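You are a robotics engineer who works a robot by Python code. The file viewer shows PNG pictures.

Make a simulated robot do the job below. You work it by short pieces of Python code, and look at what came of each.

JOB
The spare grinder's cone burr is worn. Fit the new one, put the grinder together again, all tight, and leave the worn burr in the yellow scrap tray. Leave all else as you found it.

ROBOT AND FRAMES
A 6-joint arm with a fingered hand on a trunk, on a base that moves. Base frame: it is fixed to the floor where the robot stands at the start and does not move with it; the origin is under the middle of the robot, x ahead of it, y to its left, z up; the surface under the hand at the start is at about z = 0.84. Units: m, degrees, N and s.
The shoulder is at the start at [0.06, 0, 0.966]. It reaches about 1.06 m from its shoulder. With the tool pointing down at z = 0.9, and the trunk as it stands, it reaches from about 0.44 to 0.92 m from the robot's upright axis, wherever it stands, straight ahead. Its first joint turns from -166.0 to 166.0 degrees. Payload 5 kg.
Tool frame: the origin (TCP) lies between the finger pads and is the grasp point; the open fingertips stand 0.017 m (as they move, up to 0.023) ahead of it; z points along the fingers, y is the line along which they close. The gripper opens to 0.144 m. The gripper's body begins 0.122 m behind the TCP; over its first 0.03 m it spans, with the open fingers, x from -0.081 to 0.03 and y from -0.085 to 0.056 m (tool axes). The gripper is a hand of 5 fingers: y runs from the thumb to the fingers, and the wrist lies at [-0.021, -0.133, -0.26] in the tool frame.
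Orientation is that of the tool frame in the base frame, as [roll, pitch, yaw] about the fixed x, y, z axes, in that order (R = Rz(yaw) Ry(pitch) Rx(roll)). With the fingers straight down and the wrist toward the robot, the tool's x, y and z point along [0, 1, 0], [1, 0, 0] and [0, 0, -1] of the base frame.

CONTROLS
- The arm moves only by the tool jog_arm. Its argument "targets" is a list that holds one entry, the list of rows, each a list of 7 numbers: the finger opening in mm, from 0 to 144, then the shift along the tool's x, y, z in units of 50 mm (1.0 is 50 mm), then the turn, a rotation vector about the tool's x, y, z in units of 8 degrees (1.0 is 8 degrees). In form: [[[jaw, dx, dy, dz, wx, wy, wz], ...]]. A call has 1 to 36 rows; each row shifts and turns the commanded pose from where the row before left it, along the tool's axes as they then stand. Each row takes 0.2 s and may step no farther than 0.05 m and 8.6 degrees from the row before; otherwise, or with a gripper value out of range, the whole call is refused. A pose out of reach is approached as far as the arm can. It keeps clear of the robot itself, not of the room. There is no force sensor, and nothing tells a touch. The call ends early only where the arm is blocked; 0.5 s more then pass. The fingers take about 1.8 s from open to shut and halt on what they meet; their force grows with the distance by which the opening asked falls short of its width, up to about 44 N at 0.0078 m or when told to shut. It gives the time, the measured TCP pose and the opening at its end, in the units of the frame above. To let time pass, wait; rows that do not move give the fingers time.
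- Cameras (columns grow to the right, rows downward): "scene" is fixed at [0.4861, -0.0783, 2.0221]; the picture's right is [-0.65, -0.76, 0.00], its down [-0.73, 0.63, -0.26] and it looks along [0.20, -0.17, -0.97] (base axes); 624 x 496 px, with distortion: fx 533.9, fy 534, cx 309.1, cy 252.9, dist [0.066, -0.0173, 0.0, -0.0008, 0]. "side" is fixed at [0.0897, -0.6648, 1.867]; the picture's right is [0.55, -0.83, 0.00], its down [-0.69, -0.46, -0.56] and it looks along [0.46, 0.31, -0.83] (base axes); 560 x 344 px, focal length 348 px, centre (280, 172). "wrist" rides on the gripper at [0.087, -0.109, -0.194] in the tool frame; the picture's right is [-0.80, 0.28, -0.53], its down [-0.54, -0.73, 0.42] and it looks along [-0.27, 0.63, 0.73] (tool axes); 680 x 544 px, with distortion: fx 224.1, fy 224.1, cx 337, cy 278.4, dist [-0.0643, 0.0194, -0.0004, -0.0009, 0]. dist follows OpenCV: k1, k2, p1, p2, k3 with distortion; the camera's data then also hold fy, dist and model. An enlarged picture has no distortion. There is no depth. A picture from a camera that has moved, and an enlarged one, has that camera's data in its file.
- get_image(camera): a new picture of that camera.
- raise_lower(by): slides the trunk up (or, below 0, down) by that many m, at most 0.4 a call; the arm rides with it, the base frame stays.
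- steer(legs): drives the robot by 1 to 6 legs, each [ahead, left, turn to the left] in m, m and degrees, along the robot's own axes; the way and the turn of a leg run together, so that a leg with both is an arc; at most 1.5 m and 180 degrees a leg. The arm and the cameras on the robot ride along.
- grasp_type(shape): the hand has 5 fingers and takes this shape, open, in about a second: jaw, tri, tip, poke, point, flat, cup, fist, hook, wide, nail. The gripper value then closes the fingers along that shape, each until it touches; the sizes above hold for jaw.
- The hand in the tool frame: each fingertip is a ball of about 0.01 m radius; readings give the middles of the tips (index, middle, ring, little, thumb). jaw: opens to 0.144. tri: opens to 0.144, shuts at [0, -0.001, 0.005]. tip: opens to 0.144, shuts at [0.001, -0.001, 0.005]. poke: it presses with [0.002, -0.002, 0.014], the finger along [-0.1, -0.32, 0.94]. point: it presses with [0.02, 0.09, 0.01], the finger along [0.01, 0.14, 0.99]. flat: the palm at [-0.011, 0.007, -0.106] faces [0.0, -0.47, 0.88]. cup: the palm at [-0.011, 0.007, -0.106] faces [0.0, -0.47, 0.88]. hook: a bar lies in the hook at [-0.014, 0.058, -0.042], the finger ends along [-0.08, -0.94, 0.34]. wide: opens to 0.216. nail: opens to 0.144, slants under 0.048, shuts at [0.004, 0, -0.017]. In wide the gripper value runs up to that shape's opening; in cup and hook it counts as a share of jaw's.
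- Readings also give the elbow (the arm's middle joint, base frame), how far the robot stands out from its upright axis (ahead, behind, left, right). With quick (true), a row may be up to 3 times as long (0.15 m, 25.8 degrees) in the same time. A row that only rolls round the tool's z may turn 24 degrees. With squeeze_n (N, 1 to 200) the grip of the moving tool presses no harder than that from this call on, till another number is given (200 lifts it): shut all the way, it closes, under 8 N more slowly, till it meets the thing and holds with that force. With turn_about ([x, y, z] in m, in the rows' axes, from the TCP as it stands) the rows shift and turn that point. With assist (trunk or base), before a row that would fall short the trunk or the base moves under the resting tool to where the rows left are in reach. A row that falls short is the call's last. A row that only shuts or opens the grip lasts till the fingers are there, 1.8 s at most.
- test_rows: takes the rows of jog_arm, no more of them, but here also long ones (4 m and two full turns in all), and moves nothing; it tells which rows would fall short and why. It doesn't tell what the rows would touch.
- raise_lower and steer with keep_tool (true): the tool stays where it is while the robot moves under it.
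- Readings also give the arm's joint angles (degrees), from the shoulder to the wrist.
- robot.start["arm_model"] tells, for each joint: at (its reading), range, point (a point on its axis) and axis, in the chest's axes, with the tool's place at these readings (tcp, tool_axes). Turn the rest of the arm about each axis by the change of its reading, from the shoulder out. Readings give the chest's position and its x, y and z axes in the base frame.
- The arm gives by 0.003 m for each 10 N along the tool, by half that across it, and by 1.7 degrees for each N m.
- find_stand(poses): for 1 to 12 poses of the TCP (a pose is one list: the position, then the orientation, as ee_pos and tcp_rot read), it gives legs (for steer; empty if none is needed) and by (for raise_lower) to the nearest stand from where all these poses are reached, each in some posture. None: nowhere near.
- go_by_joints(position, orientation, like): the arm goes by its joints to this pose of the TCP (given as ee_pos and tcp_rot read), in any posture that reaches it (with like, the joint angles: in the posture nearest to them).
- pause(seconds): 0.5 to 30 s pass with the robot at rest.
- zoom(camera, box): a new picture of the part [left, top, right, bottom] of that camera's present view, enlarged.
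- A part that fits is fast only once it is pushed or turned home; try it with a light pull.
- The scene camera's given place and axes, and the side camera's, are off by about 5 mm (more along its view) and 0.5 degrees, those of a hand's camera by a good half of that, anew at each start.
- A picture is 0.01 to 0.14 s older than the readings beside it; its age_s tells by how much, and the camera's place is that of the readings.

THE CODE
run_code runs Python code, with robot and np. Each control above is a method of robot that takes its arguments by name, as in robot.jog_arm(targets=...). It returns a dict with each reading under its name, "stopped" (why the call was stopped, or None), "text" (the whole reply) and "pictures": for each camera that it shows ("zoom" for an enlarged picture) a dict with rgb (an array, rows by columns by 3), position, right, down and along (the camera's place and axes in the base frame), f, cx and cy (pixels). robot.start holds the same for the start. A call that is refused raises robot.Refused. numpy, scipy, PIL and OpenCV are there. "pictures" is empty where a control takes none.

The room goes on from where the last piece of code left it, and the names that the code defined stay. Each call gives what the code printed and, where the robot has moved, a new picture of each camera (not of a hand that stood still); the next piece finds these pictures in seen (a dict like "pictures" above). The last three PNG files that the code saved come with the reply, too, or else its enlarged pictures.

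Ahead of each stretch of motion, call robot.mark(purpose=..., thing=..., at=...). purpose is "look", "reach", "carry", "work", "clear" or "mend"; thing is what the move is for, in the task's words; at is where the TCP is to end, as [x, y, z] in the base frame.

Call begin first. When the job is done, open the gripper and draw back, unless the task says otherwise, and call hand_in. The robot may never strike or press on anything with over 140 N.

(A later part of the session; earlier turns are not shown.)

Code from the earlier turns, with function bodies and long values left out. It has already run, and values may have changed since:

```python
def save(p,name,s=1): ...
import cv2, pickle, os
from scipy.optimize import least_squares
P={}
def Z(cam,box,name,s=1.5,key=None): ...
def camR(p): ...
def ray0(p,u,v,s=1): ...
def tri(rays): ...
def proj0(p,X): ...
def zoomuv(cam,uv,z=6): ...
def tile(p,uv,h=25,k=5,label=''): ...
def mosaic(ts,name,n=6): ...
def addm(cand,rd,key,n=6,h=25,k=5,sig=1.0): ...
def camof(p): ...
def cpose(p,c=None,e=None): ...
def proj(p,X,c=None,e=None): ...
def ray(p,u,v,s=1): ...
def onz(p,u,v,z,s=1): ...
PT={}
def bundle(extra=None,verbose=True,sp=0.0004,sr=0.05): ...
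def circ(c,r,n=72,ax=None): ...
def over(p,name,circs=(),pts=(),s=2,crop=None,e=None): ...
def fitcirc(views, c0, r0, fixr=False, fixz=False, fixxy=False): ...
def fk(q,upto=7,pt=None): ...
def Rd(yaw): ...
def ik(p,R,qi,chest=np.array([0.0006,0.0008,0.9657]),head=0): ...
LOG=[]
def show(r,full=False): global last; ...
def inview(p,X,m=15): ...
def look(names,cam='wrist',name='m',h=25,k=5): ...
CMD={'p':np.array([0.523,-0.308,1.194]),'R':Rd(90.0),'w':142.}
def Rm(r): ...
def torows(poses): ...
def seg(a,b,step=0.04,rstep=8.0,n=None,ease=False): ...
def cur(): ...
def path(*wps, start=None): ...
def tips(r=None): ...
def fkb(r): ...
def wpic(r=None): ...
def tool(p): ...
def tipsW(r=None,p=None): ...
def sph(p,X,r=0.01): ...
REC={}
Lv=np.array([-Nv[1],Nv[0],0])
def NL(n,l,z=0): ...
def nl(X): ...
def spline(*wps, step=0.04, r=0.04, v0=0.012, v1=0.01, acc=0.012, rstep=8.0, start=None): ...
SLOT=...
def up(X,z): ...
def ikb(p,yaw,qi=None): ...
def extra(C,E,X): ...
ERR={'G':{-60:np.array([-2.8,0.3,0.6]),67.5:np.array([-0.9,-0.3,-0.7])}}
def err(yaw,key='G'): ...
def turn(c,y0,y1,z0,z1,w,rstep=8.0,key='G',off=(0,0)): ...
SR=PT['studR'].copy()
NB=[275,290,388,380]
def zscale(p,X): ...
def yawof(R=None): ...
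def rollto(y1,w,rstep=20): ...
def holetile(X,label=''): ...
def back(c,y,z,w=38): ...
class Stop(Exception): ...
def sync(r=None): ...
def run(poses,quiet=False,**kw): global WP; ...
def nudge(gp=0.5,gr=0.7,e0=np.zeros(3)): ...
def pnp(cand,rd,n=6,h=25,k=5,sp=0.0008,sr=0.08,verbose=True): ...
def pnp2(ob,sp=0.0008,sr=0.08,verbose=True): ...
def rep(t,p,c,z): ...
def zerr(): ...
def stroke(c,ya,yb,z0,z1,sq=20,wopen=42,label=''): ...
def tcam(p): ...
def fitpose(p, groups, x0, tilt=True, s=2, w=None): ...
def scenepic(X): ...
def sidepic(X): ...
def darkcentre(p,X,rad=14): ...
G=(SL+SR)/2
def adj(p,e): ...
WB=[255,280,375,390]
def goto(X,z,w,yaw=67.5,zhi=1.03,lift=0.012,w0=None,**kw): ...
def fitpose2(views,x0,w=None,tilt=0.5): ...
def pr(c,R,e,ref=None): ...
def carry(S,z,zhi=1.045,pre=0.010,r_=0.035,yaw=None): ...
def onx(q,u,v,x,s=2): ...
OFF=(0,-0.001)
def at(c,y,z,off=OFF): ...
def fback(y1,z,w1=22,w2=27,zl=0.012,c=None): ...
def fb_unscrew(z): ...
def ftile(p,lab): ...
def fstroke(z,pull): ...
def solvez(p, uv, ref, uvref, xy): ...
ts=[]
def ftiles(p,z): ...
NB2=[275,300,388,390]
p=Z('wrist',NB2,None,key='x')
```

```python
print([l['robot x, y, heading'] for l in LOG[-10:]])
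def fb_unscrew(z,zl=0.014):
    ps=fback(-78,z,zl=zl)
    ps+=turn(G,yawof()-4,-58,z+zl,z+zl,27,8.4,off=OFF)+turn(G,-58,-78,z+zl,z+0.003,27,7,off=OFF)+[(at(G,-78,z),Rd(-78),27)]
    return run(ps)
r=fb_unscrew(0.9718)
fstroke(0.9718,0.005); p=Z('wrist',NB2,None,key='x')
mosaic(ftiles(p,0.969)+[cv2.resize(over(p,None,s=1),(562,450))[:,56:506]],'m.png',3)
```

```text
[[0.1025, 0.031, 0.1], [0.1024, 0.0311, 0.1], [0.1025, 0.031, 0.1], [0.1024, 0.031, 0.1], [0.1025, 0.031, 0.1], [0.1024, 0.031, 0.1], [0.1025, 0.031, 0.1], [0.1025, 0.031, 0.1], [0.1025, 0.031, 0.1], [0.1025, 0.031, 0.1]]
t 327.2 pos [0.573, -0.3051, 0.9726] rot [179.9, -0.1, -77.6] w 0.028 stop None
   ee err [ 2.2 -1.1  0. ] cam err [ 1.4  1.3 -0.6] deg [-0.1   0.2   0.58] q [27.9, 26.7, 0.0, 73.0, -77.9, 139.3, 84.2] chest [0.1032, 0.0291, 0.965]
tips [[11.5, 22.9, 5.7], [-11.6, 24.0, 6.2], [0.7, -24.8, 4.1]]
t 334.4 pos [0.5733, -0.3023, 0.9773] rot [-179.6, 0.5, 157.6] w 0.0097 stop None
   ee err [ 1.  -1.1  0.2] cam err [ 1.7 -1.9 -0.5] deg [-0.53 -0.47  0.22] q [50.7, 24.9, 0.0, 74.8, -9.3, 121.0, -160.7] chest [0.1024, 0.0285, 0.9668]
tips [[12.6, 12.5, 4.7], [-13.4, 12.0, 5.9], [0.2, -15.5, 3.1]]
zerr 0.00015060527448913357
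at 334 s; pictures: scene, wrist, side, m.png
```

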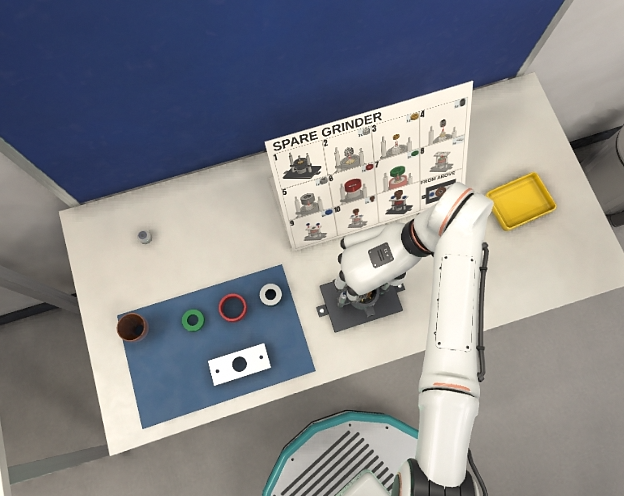

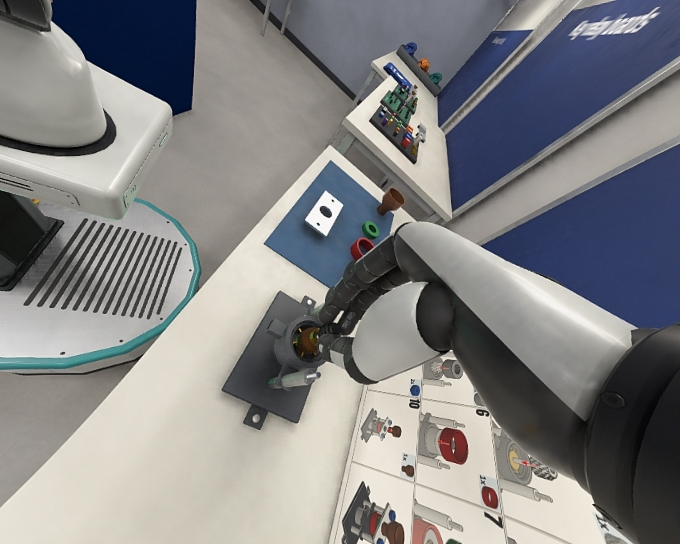

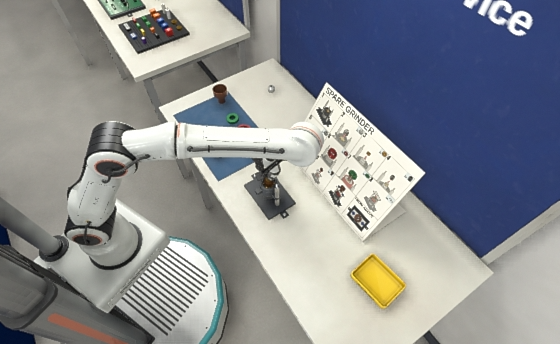

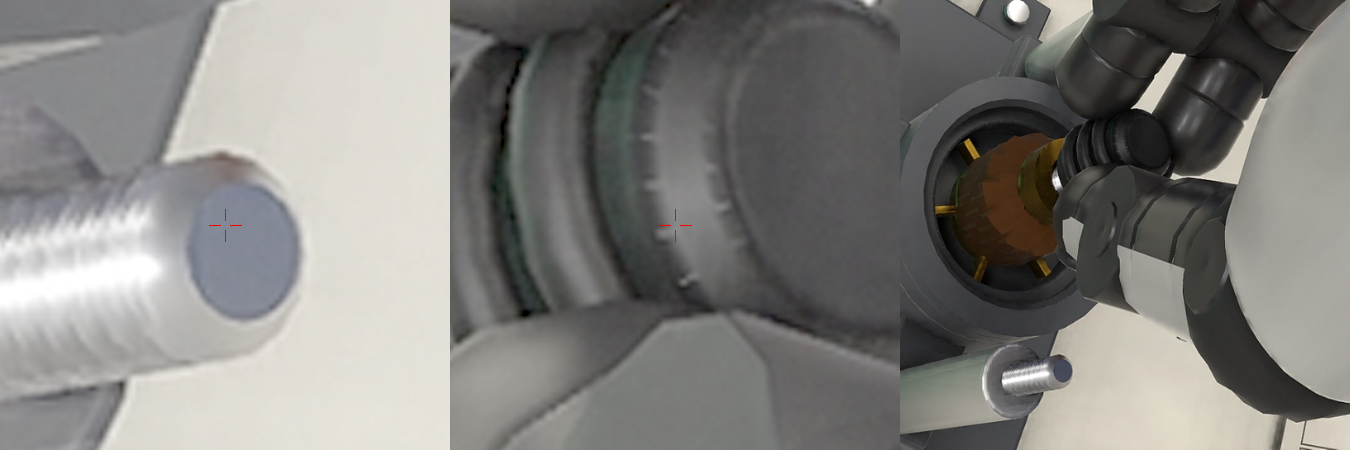

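```python
robot.mark(purpose='carry',thing='black feed nut (off the shaft)',at=list(up(G,1.0)))
r=run(path(dict(p=CMD['p']+[0,0,0.022],step=0.005)))
p=Z('wrist',NB,'a',2,key='feed_hand')
```

```text
t 336.3 pos [0.574, -0.3013, 0.9998] rot [-179.8, -0.1, 157.6] w 0.0098 stop None
   ee err [ 1.7 -0.1  0.7] cam err [1.8 2.3 0.8] deg [-0.14  0.12  0.24] q [50.5, 24.9, 0.0, 71.7, -11.8, 125.8, -161.2] chest [0.1027, 0.0288, 0.9668]
tips [[11.6, 12.3, 4.8], [-13.1, 12.6, 4.8], [-1.3, -17.8, 3.4]]
at 336 s; pictures: scene, wrist, side, a.png
```

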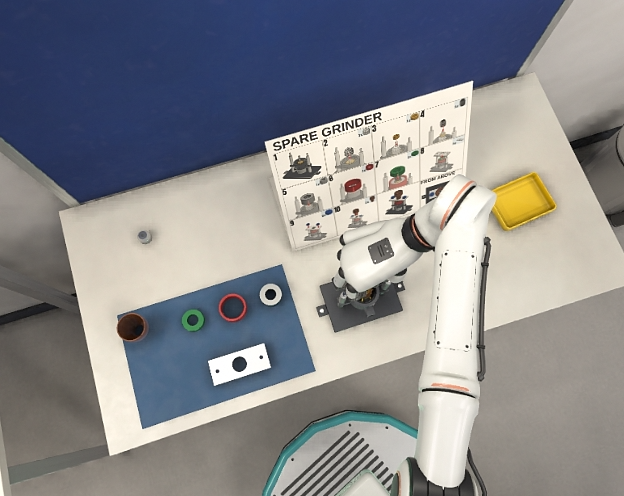

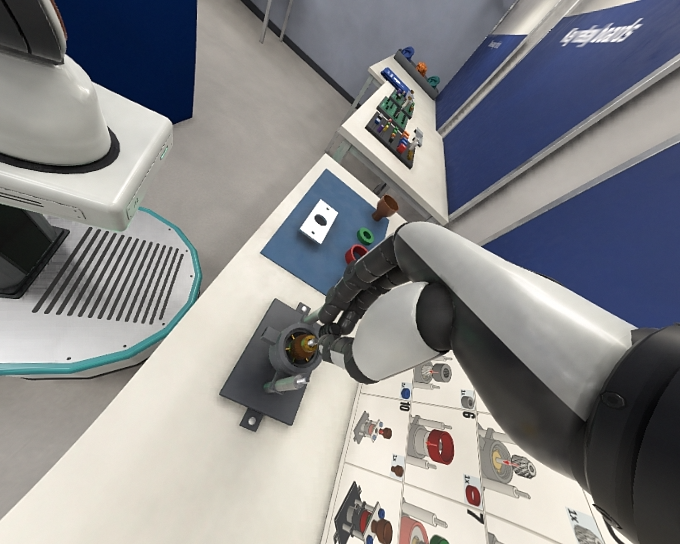

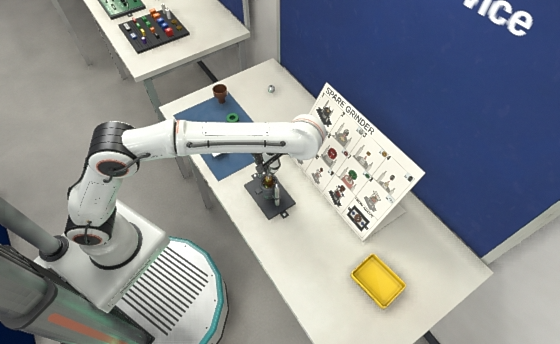

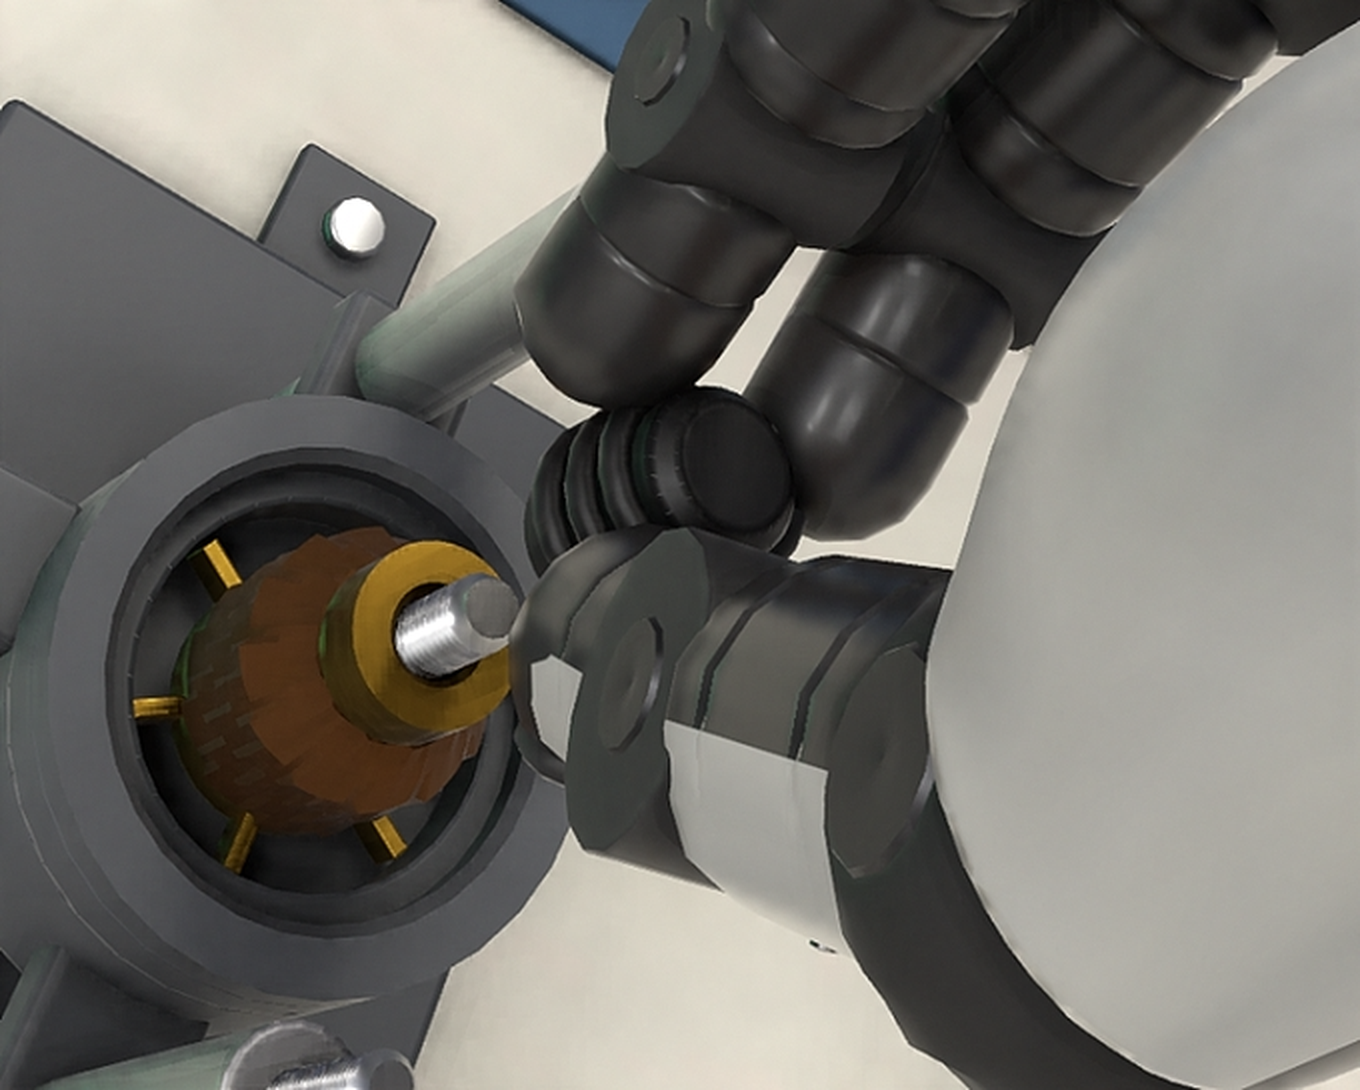

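```python
S=SLOT['feed']=NL(0.592,0.122)
robot.mark(purpose='carry',thing='black feed nut (to the mat)',at=list(up(S,0.8635)))
ps=spline((up(CMD['p'],1.04),150),(up(S,1.01)-0.02*Lv,85),(up(S,0.873),67.5),r=0.03)
ps+=path(dict(p=up(S,0.8622),step=0.004),start=ps[-1]); r=run(ps)
p=Z('wrist',NB,None,key='x'); i0=over(p,None,s=1)
mosaic([(255*(i0/255.)**0.6).astype('uint8')],'a.png',1)
p=Z('scene',[330,262,404,321],'b',2,key='s7')
p=Z('side',[245,157,295,193],'c',2,key='d7')
```

```text
t 340.4 pos [0.5938, -0.1111, 0.8657] rot [179.8, 0.1, 67.9] w 0.0114 stop None
   ee err [0.2 2.7 3.5] cam err [-0.2  3.   2.8] deg [-0.14 -0.17  0.36] q [20.3, -13.5, 0.0, 137.0, -9.1, 22.4, -1.0] chest [0.1035, 0.029, 0.9663]
tips [[12.4, 11.9, 5.4], [-12.7, 11.7, 5.0], [-1.3, -17.8, 3.4]]
at 340 s; pictures: scene, wrist, side, a.png, b.png, c.png
```

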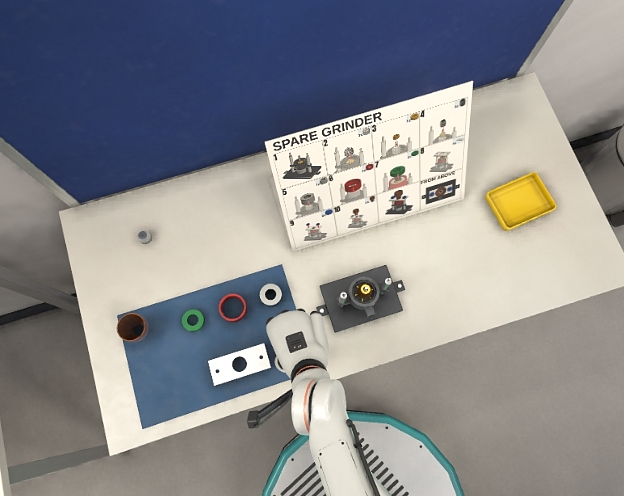

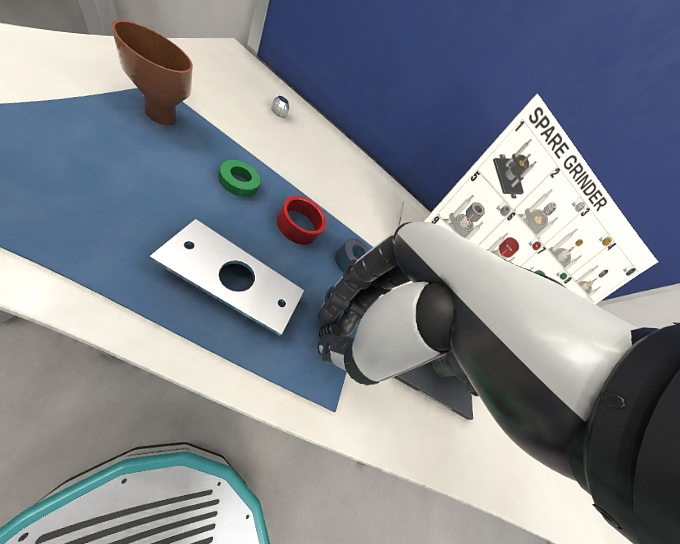

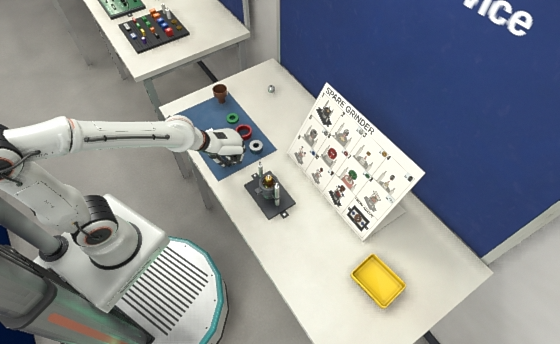

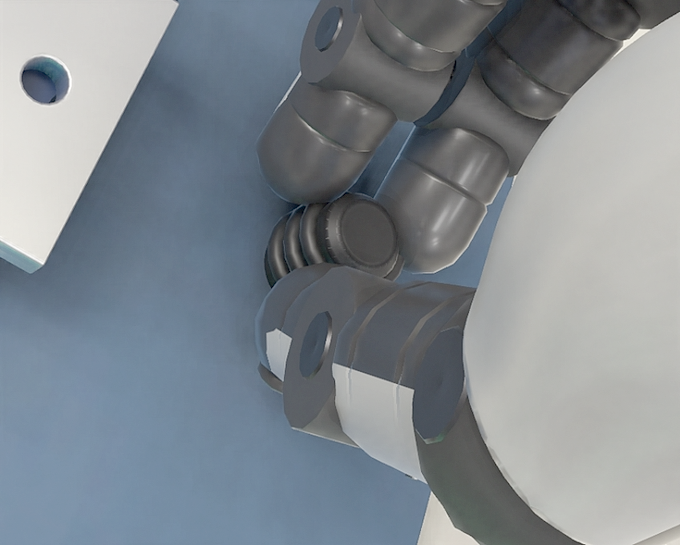

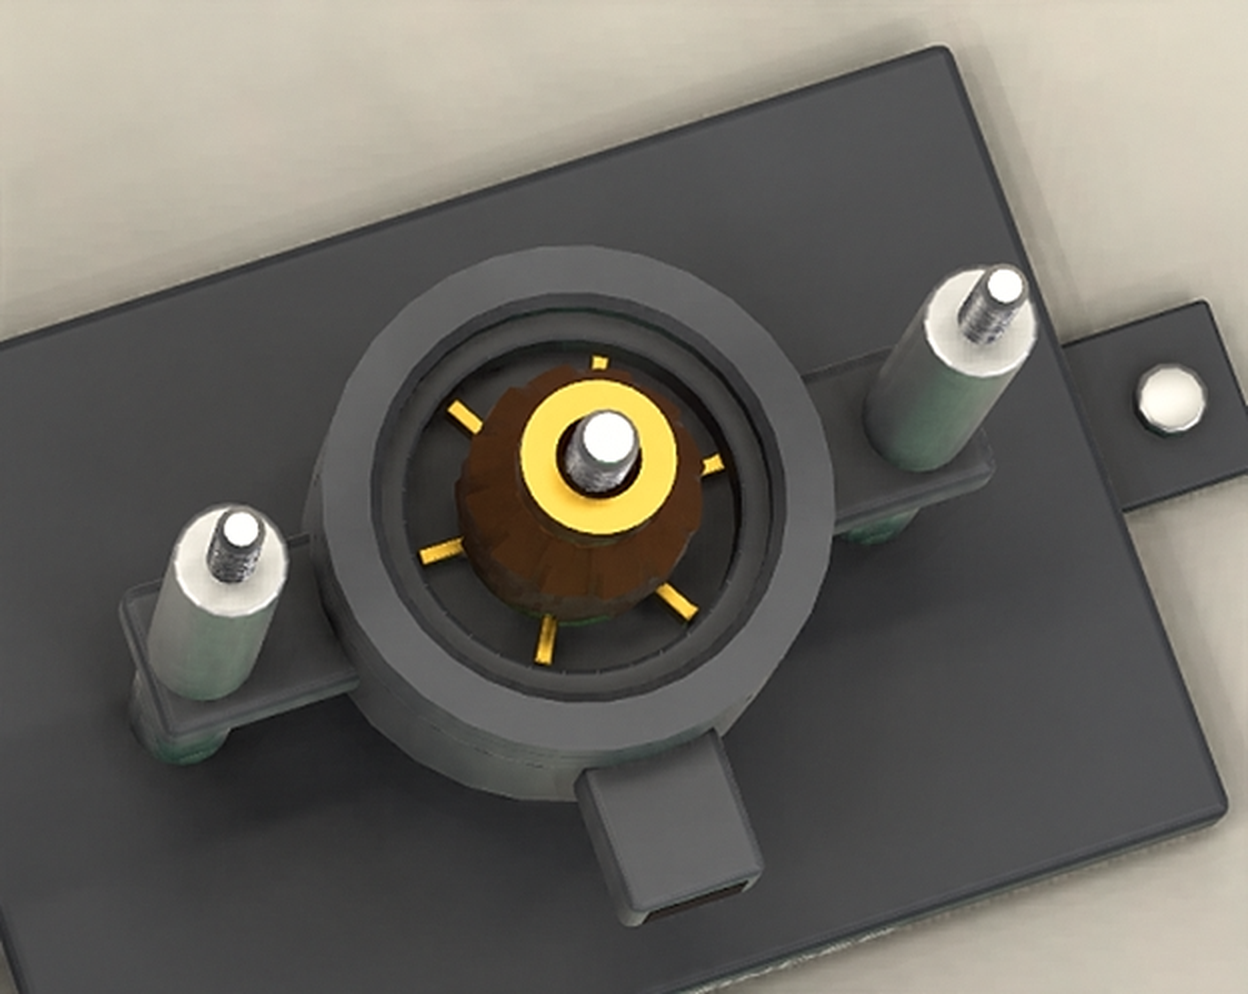

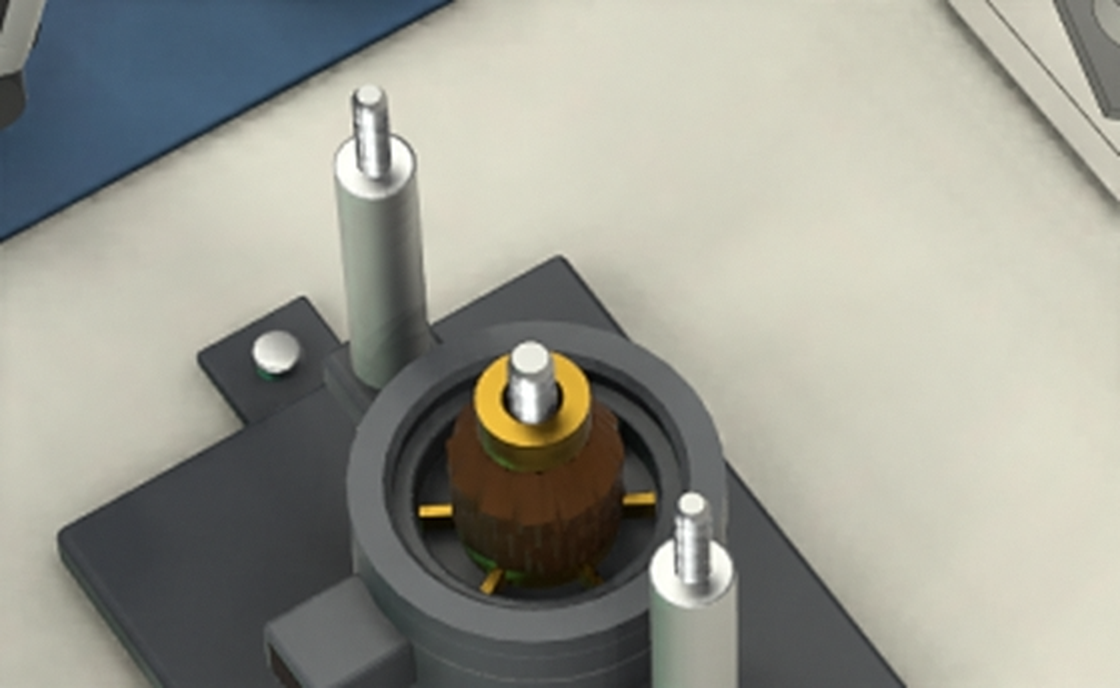

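```python
s7,d7=P['s7'],P['d7']
print('shaft',tri([ray(s7,608,437,2),ray(d7,530,358,2)]))
print('sp out',fitcirc([(s7,[(598,379),(677,456),(598,534),(521,456)],2),(d7,[(475,399),(590,399),(532,447)],2)],[G[0],G[1],.9456],.0095))
print('sp in',fitcirc([(s7,[(557,456),(598,497),(641,456)],2),(d7,[(501,399),(564,399),(532,425)],2)],[G[0],G[1],.9456],.005))
robot.mark(purpose='clear',thing='black feed nut',at=list(up(SLOT['feed'],0.9)))
r=run(path(dict(p=CMD['p']+[0,0,0.001],n=1),dict(w=16,n=1),dict(w=32,n=1))); REC['feed']={'put':cur()}
p=Z('wrist',NB,None,key='feed_mat'); i0=over(p,None,s=1)
robot.mark(purpose='reach',thing='brass spacer',at=list(up(G,0.949)))
r=goto(at(G,67.5,0),0.972,30,lift=0.018)
r=run(path(dict(p=at(G,67.5,0.956),step=0.006)))
PT['shaft']=up(G,0.9587)
cand=look(['studL','boltL','mBR','mFR','bFL','shaft'],h=35,k=4)
p=Z('wrist',NB,None,key='x'); mosaic([i0,over(p,None,s=1)],'a.png',2)
```

```text
shaft (array([ 0.5719, -0.3029,  0.9577]), [np.float64(0.2), np.float64(0.2)])
sp out (array([ 0.5718, -0.303 ,  0.9459]), np.float64(0.009557198178478433), np.float64(0.21728053439276468))
sp in (array([ 0.5718, -0.303 ,  0.9457]), np.float64(0.0051140935121208615), np.float64(0.30690870448475854))
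t 342.7 pos [0.5949, -0.1117, 0.8639] rot [-180.0, -0.1, 68.0] w 0.0318 stop None
   ee err [1.3 2.1 0.7] cam err [1.3 1.8 1.5] deg [-0.06 -0.08  0.45] q [20.5, -13.3, 0.0, 136.8, -8.5, 22.5, -1.7] chest [0.1036, 0.029, 0.9663]
tips [[13.0, 25.4, 6.3], [-11.4, 26.1, 5.6], [-0.4, -27.7, 3.4]]
t 346.0 pos [0.5763, -0.3028, 0.9731] rot [-180.0, -0.1, 68.0] w 0.0304 stop None
   ee err [3.4 0.  1.1] cam err [3.2 1.  0.2] deg [-0.04 -0.07  0.46] q [47.0, -4.7, 0.0, 112.4, 10.9, 46.9, -50.6] chest [0.1036, 0.0286, 0.9663]
tips [[11.6, 25.0, 5.7], [-11.9, 25.0, 5.9], [-0.1, -26.7, 4.2]]
t 347.0 pos [0.5745, -0.3026, 0.9551] rot [-179.9, -0.1, 68.0] w 0.0304 stop None
   ee err [ 1.6  0.2 -0.9] cam err [ 3.9  0.9 -0.2] deg [-0.03 -0.06  0.46] q [47.0, -4.1, 0.0, 114.3, 12.8, 44.2, -51.4] chest [0.1037, 0.0286, 0.9663]
tips [[11.6, 25.0, 5.7], [-11.9, 25.0, 5.9], [-0.1, -26.7, 4.2]]
at 347 s; pictures: scene, wrist, side, m.png, a.png
```

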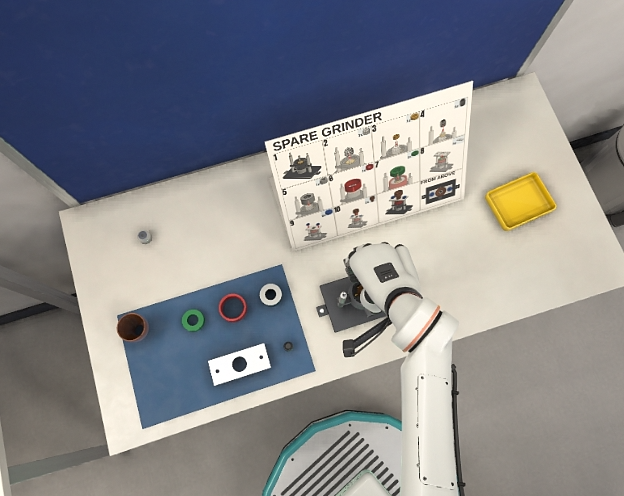

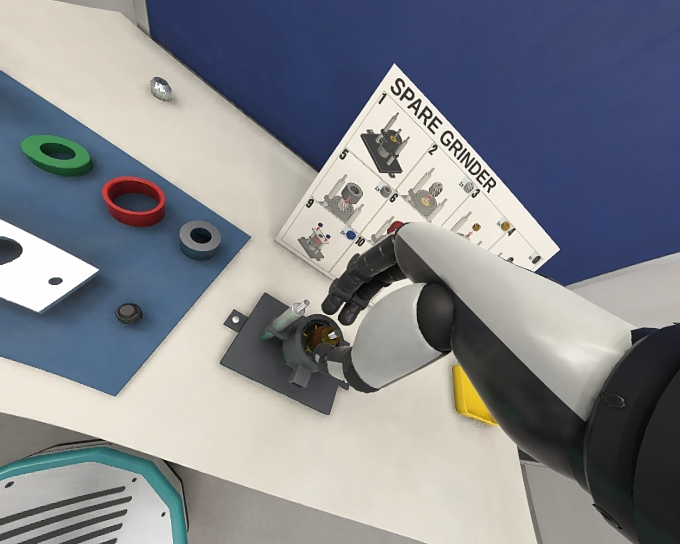

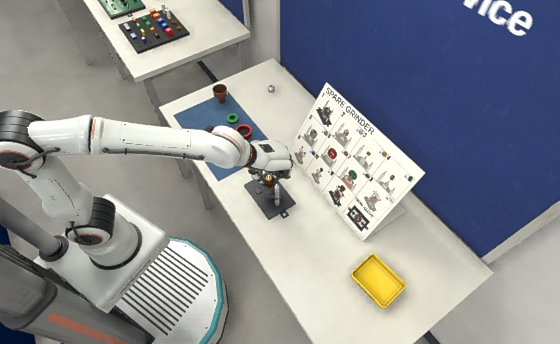

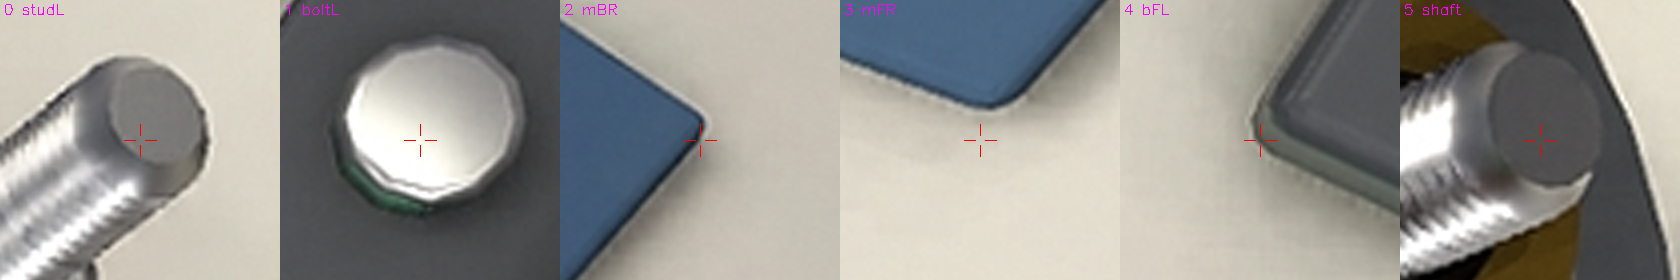

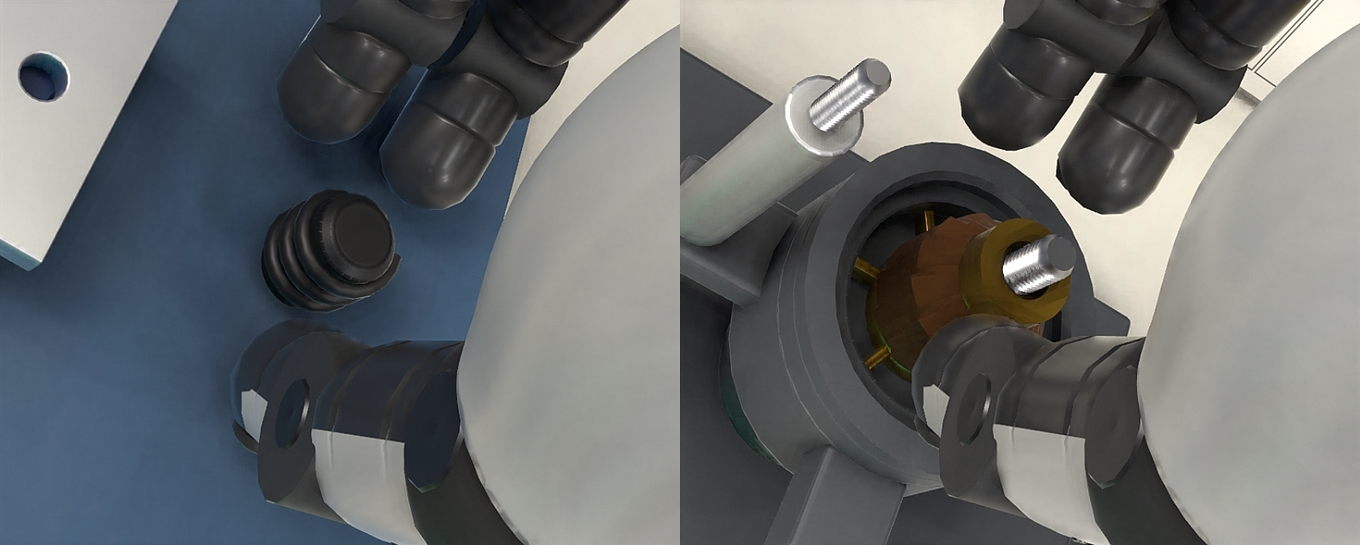

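```python
import inspect
PT['shaft']=np.array([PT['shaft'][0],PT['shaft'][1],0.9577])
print({k:np.round(v,4) for k,v in PT.items()})
print(CMD)
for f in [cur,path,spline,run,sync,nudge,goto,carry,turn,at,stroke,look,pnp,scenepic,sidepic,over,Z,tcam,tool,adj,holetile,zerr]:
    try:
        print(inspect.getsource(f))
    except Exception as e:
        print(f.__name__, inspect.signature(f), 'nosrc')
```

```text
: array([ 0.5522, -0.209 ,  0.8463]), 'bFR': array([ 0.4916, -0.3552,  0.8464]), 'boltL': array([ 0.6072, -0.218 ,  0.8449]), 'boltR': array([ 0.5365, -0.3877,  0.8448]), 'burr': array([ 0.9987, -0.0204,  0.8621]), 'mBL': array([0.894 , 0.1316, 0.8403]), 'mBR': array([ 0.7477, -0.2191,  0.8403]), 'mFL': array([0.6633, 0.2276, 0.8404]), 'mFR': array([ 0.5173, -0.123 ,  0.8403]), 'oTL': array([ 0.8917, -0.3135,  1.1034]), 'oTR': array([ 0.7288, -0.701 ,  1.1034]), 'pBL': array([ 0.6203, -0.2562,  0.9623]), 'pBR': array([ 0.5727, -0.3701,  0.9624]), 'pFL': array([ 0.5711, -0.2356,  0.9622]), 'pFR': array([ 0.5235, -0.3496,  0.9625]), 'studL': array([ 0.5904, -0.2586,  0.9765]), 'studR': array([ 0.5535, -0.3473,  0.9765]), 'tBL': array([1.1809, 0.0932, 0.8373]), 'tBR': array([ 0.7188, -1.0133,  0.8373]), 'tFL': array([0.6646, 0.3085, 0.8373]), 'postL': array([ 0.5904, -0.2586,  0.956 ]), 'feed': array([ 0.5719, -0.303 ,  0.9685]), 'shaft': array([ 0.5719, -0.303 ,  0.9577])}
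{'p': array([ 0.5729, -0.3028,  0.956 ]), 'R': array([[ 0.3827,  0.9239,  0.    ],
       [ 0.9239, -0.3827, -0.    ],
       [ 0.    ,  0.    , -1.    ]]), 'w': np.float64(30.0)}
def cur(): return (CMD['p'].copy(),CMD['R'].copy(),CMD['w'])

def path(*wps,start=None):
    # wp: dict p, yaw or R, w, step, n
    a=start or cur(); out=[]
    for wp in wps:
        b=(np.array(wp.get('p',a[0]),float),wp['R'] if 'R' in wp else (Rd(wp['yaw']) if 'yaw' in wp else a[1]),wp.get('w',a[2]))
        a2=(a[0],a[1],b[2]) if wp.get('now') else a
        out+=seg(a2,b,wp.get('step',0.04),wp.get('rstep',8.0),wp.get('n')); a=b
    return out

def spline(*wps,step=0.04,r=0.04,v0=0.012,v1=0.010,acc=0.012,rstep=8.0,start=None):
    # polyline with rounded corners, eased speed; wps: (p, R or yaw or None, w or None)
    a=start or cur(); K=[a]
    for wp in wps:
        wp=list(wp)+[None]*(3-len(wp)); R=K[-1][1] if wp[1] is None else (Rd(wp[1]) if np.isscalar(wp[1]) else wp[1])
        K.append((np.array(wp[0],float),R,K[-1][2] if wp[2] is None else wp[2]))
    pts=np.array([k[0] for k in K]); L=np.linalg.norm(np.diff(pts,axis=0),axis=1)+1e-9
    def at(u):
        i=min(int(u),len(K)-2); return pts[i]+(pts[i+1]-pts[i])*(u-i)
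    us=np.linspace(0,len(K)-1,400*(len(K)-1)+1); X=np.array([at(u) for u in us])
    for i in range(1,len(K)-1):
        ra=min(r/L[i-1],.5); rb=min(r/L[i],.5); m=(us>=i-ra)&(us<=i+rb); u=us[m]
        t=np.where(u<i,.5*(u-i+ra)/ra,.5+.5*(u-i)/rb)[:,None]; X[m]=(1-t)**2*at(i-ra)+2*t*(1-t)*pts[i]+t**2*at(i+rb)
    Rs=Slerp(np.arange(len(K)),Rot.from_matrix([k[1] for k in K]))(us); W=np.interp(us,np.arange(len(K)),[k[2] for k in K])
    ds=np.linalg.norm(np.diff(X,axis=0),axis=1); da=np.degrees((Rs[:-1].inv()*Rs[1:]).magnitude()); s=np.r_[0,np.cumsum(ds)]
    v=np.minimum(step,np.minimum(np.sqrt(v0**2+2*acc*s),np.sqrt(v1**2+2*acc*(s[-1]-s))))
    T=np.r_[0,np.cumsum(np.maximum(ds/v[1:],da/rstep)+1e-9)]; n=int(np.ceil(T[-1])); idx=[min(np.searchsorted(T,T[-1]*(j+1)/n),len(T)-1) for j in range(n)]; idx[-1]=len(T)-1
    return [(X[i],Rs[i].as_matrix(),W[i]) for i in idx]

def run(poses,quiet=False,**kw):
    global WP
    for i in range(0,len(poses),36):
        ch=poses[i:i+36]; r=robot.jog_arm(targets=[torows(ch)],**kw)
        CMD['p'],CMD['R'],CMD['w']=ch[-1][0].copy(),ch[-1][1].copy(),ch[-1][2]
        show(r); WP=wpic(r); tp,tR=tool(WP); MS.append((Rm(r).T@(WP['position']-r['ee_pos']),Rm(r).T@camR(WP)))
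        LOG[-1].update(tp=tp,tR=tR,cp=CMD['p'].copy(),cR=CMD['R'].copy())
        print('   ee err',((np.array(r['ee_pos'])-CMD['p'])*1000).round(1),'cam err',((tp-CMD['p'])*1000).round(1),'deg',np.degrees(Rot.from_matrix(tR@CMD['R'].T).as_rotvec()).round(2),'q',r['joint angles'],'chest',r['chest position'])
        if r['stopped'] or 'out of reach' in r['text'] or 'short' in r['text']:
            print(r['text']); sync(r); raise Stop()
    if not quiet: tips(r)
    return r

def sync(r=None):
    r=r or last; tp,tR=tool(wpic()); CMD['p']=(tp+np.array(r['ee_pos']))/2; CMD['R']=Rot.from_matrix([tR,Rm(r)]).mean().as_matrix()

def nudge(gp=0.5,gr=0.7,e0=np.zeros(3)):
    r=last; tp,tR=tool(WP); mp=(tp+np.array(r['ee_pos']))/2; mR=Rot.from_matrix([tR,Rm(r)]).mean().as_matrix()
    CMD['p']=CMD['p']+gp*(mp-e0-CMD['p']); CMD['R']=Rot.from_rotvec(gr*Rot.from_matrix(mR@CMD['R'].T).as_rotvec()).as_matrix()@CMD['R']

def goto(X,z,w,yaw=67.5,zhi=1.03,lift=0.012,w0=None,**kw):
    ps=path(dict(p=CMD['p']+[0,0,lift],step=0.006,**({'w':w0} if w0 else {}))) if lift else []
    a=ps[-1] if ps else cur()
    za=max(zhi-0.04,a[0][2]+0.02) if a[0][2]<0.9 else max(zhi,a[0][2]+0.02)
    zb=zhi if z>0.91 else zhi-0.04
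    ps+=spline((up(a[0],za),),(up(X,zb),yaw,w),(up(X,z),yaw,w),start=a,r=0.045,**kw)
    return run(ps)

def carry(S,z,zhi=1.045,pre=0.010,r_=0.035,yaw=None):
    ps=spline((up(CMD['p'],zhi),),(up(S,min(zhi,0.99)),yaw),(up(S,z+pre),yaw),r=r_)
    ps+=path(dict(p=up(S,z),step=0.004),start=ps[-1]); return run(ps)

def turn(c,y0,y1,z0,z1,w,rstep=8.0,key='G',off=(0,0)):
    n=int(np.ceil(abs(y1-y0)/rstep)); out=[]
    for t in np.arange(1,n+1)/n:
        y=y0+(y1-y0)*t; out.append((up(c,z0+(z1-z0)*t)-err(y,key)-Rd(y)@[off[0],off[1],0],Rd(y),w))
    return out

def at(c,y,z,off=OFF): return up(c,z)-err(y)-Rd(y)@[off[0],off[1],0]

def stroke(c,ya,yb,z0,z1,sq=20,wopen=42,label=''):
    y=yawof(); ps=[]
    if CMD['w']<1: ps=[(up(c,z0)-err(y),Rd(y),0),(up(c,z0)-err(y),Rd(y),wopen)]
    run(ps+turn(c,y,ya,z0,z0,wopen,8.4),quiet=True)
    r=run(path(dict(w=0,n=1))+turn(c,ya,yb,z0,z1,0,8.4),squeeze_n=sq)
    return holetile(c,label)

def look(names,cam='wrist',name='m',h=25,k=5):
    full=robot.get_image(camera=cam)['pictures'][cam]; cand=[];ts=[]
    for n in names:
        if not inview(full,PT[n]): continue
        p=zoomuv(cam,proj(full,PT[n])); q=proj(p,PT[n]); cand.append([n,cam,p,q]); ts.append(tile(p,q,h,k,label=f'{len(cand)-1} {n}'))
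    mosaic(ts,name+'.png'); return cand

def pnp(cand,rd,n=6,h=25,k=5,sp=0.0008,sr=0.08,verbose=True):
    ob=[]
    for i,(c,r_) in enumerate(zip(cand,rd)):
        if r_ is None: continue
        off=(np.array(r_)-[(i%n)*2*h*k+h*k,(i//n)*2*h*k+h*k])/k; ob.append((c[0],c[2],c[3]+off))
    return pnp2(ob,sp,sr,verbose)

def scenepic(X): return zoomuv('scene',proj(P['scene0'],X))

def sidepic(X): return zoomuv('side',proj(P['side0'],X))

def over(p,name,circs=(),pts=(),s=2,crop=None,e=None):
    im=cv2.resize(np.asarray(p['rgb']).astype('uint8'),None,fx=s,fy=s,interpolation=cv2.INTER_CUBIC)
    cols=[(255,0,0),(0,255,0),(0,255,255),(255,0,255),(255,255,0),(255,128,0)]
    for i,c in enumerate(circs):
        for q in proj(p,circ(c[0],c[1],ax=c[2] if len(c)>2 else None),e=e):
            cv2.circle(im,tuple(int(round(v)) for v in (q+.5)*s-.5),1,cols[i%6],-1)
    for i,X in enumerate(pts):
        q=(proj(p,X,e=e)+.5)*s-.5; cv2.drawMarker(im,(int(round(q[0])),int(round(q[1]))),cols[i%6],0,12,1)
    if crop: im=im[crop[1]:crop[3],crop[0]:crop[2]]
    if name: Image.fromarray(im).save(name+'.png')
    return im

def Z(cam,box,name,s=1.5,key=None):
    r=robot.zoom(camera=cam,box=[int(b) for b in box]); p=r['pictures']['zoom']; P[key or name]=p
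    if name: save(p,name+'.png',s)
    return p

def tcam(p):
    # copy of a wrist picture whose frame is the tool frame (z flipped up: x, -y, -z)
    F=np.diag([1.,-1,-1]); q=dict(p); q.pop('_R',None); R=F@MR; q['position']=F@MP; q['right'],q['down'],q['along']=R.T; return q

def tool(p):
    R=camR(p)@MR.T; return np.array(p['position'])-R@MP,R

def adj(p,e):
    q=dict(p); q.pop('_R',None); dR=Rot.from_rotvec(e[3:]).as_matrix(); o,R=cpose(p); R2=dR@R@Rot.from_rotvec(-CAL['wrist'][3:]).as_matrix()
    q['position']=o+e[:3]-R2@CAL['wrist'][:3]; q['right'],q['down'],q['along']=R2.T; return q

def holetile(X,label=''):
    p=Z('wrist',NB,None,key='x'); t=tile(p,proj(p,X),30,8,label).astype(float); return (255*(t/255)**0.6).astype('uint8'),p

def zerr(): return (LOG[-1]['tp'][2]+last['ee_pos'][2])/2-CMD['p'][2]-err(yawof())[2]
at 347 s; pictures: none, as the robot has not moved
```

```python
rd=[(155,116),(432,119),(706,124),(996,111),(1270,120),(1544,118)]
print([c[0] for c in cand])
print(ERR)
cand=look(['studL','boltL','mBR','mFR','bFL','shaft'],h=35,k=4)
p=Z('wrist',WB,'w1',s=1.5)
```

```text
['studL', 'boltL', 'mBR', 'mFR', 'bFL', 'shaft']
{'G': {-78: array([ 0.2,  0.8, -0.8]), 0: array([-0.2,  0.3, -0.5]), 67.5: array([ 0. , -0.5,  0. ]), 160: array([ 0. , -0.8, -0.3])}}
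at 347 s; pictures: m.png, w1.png
```

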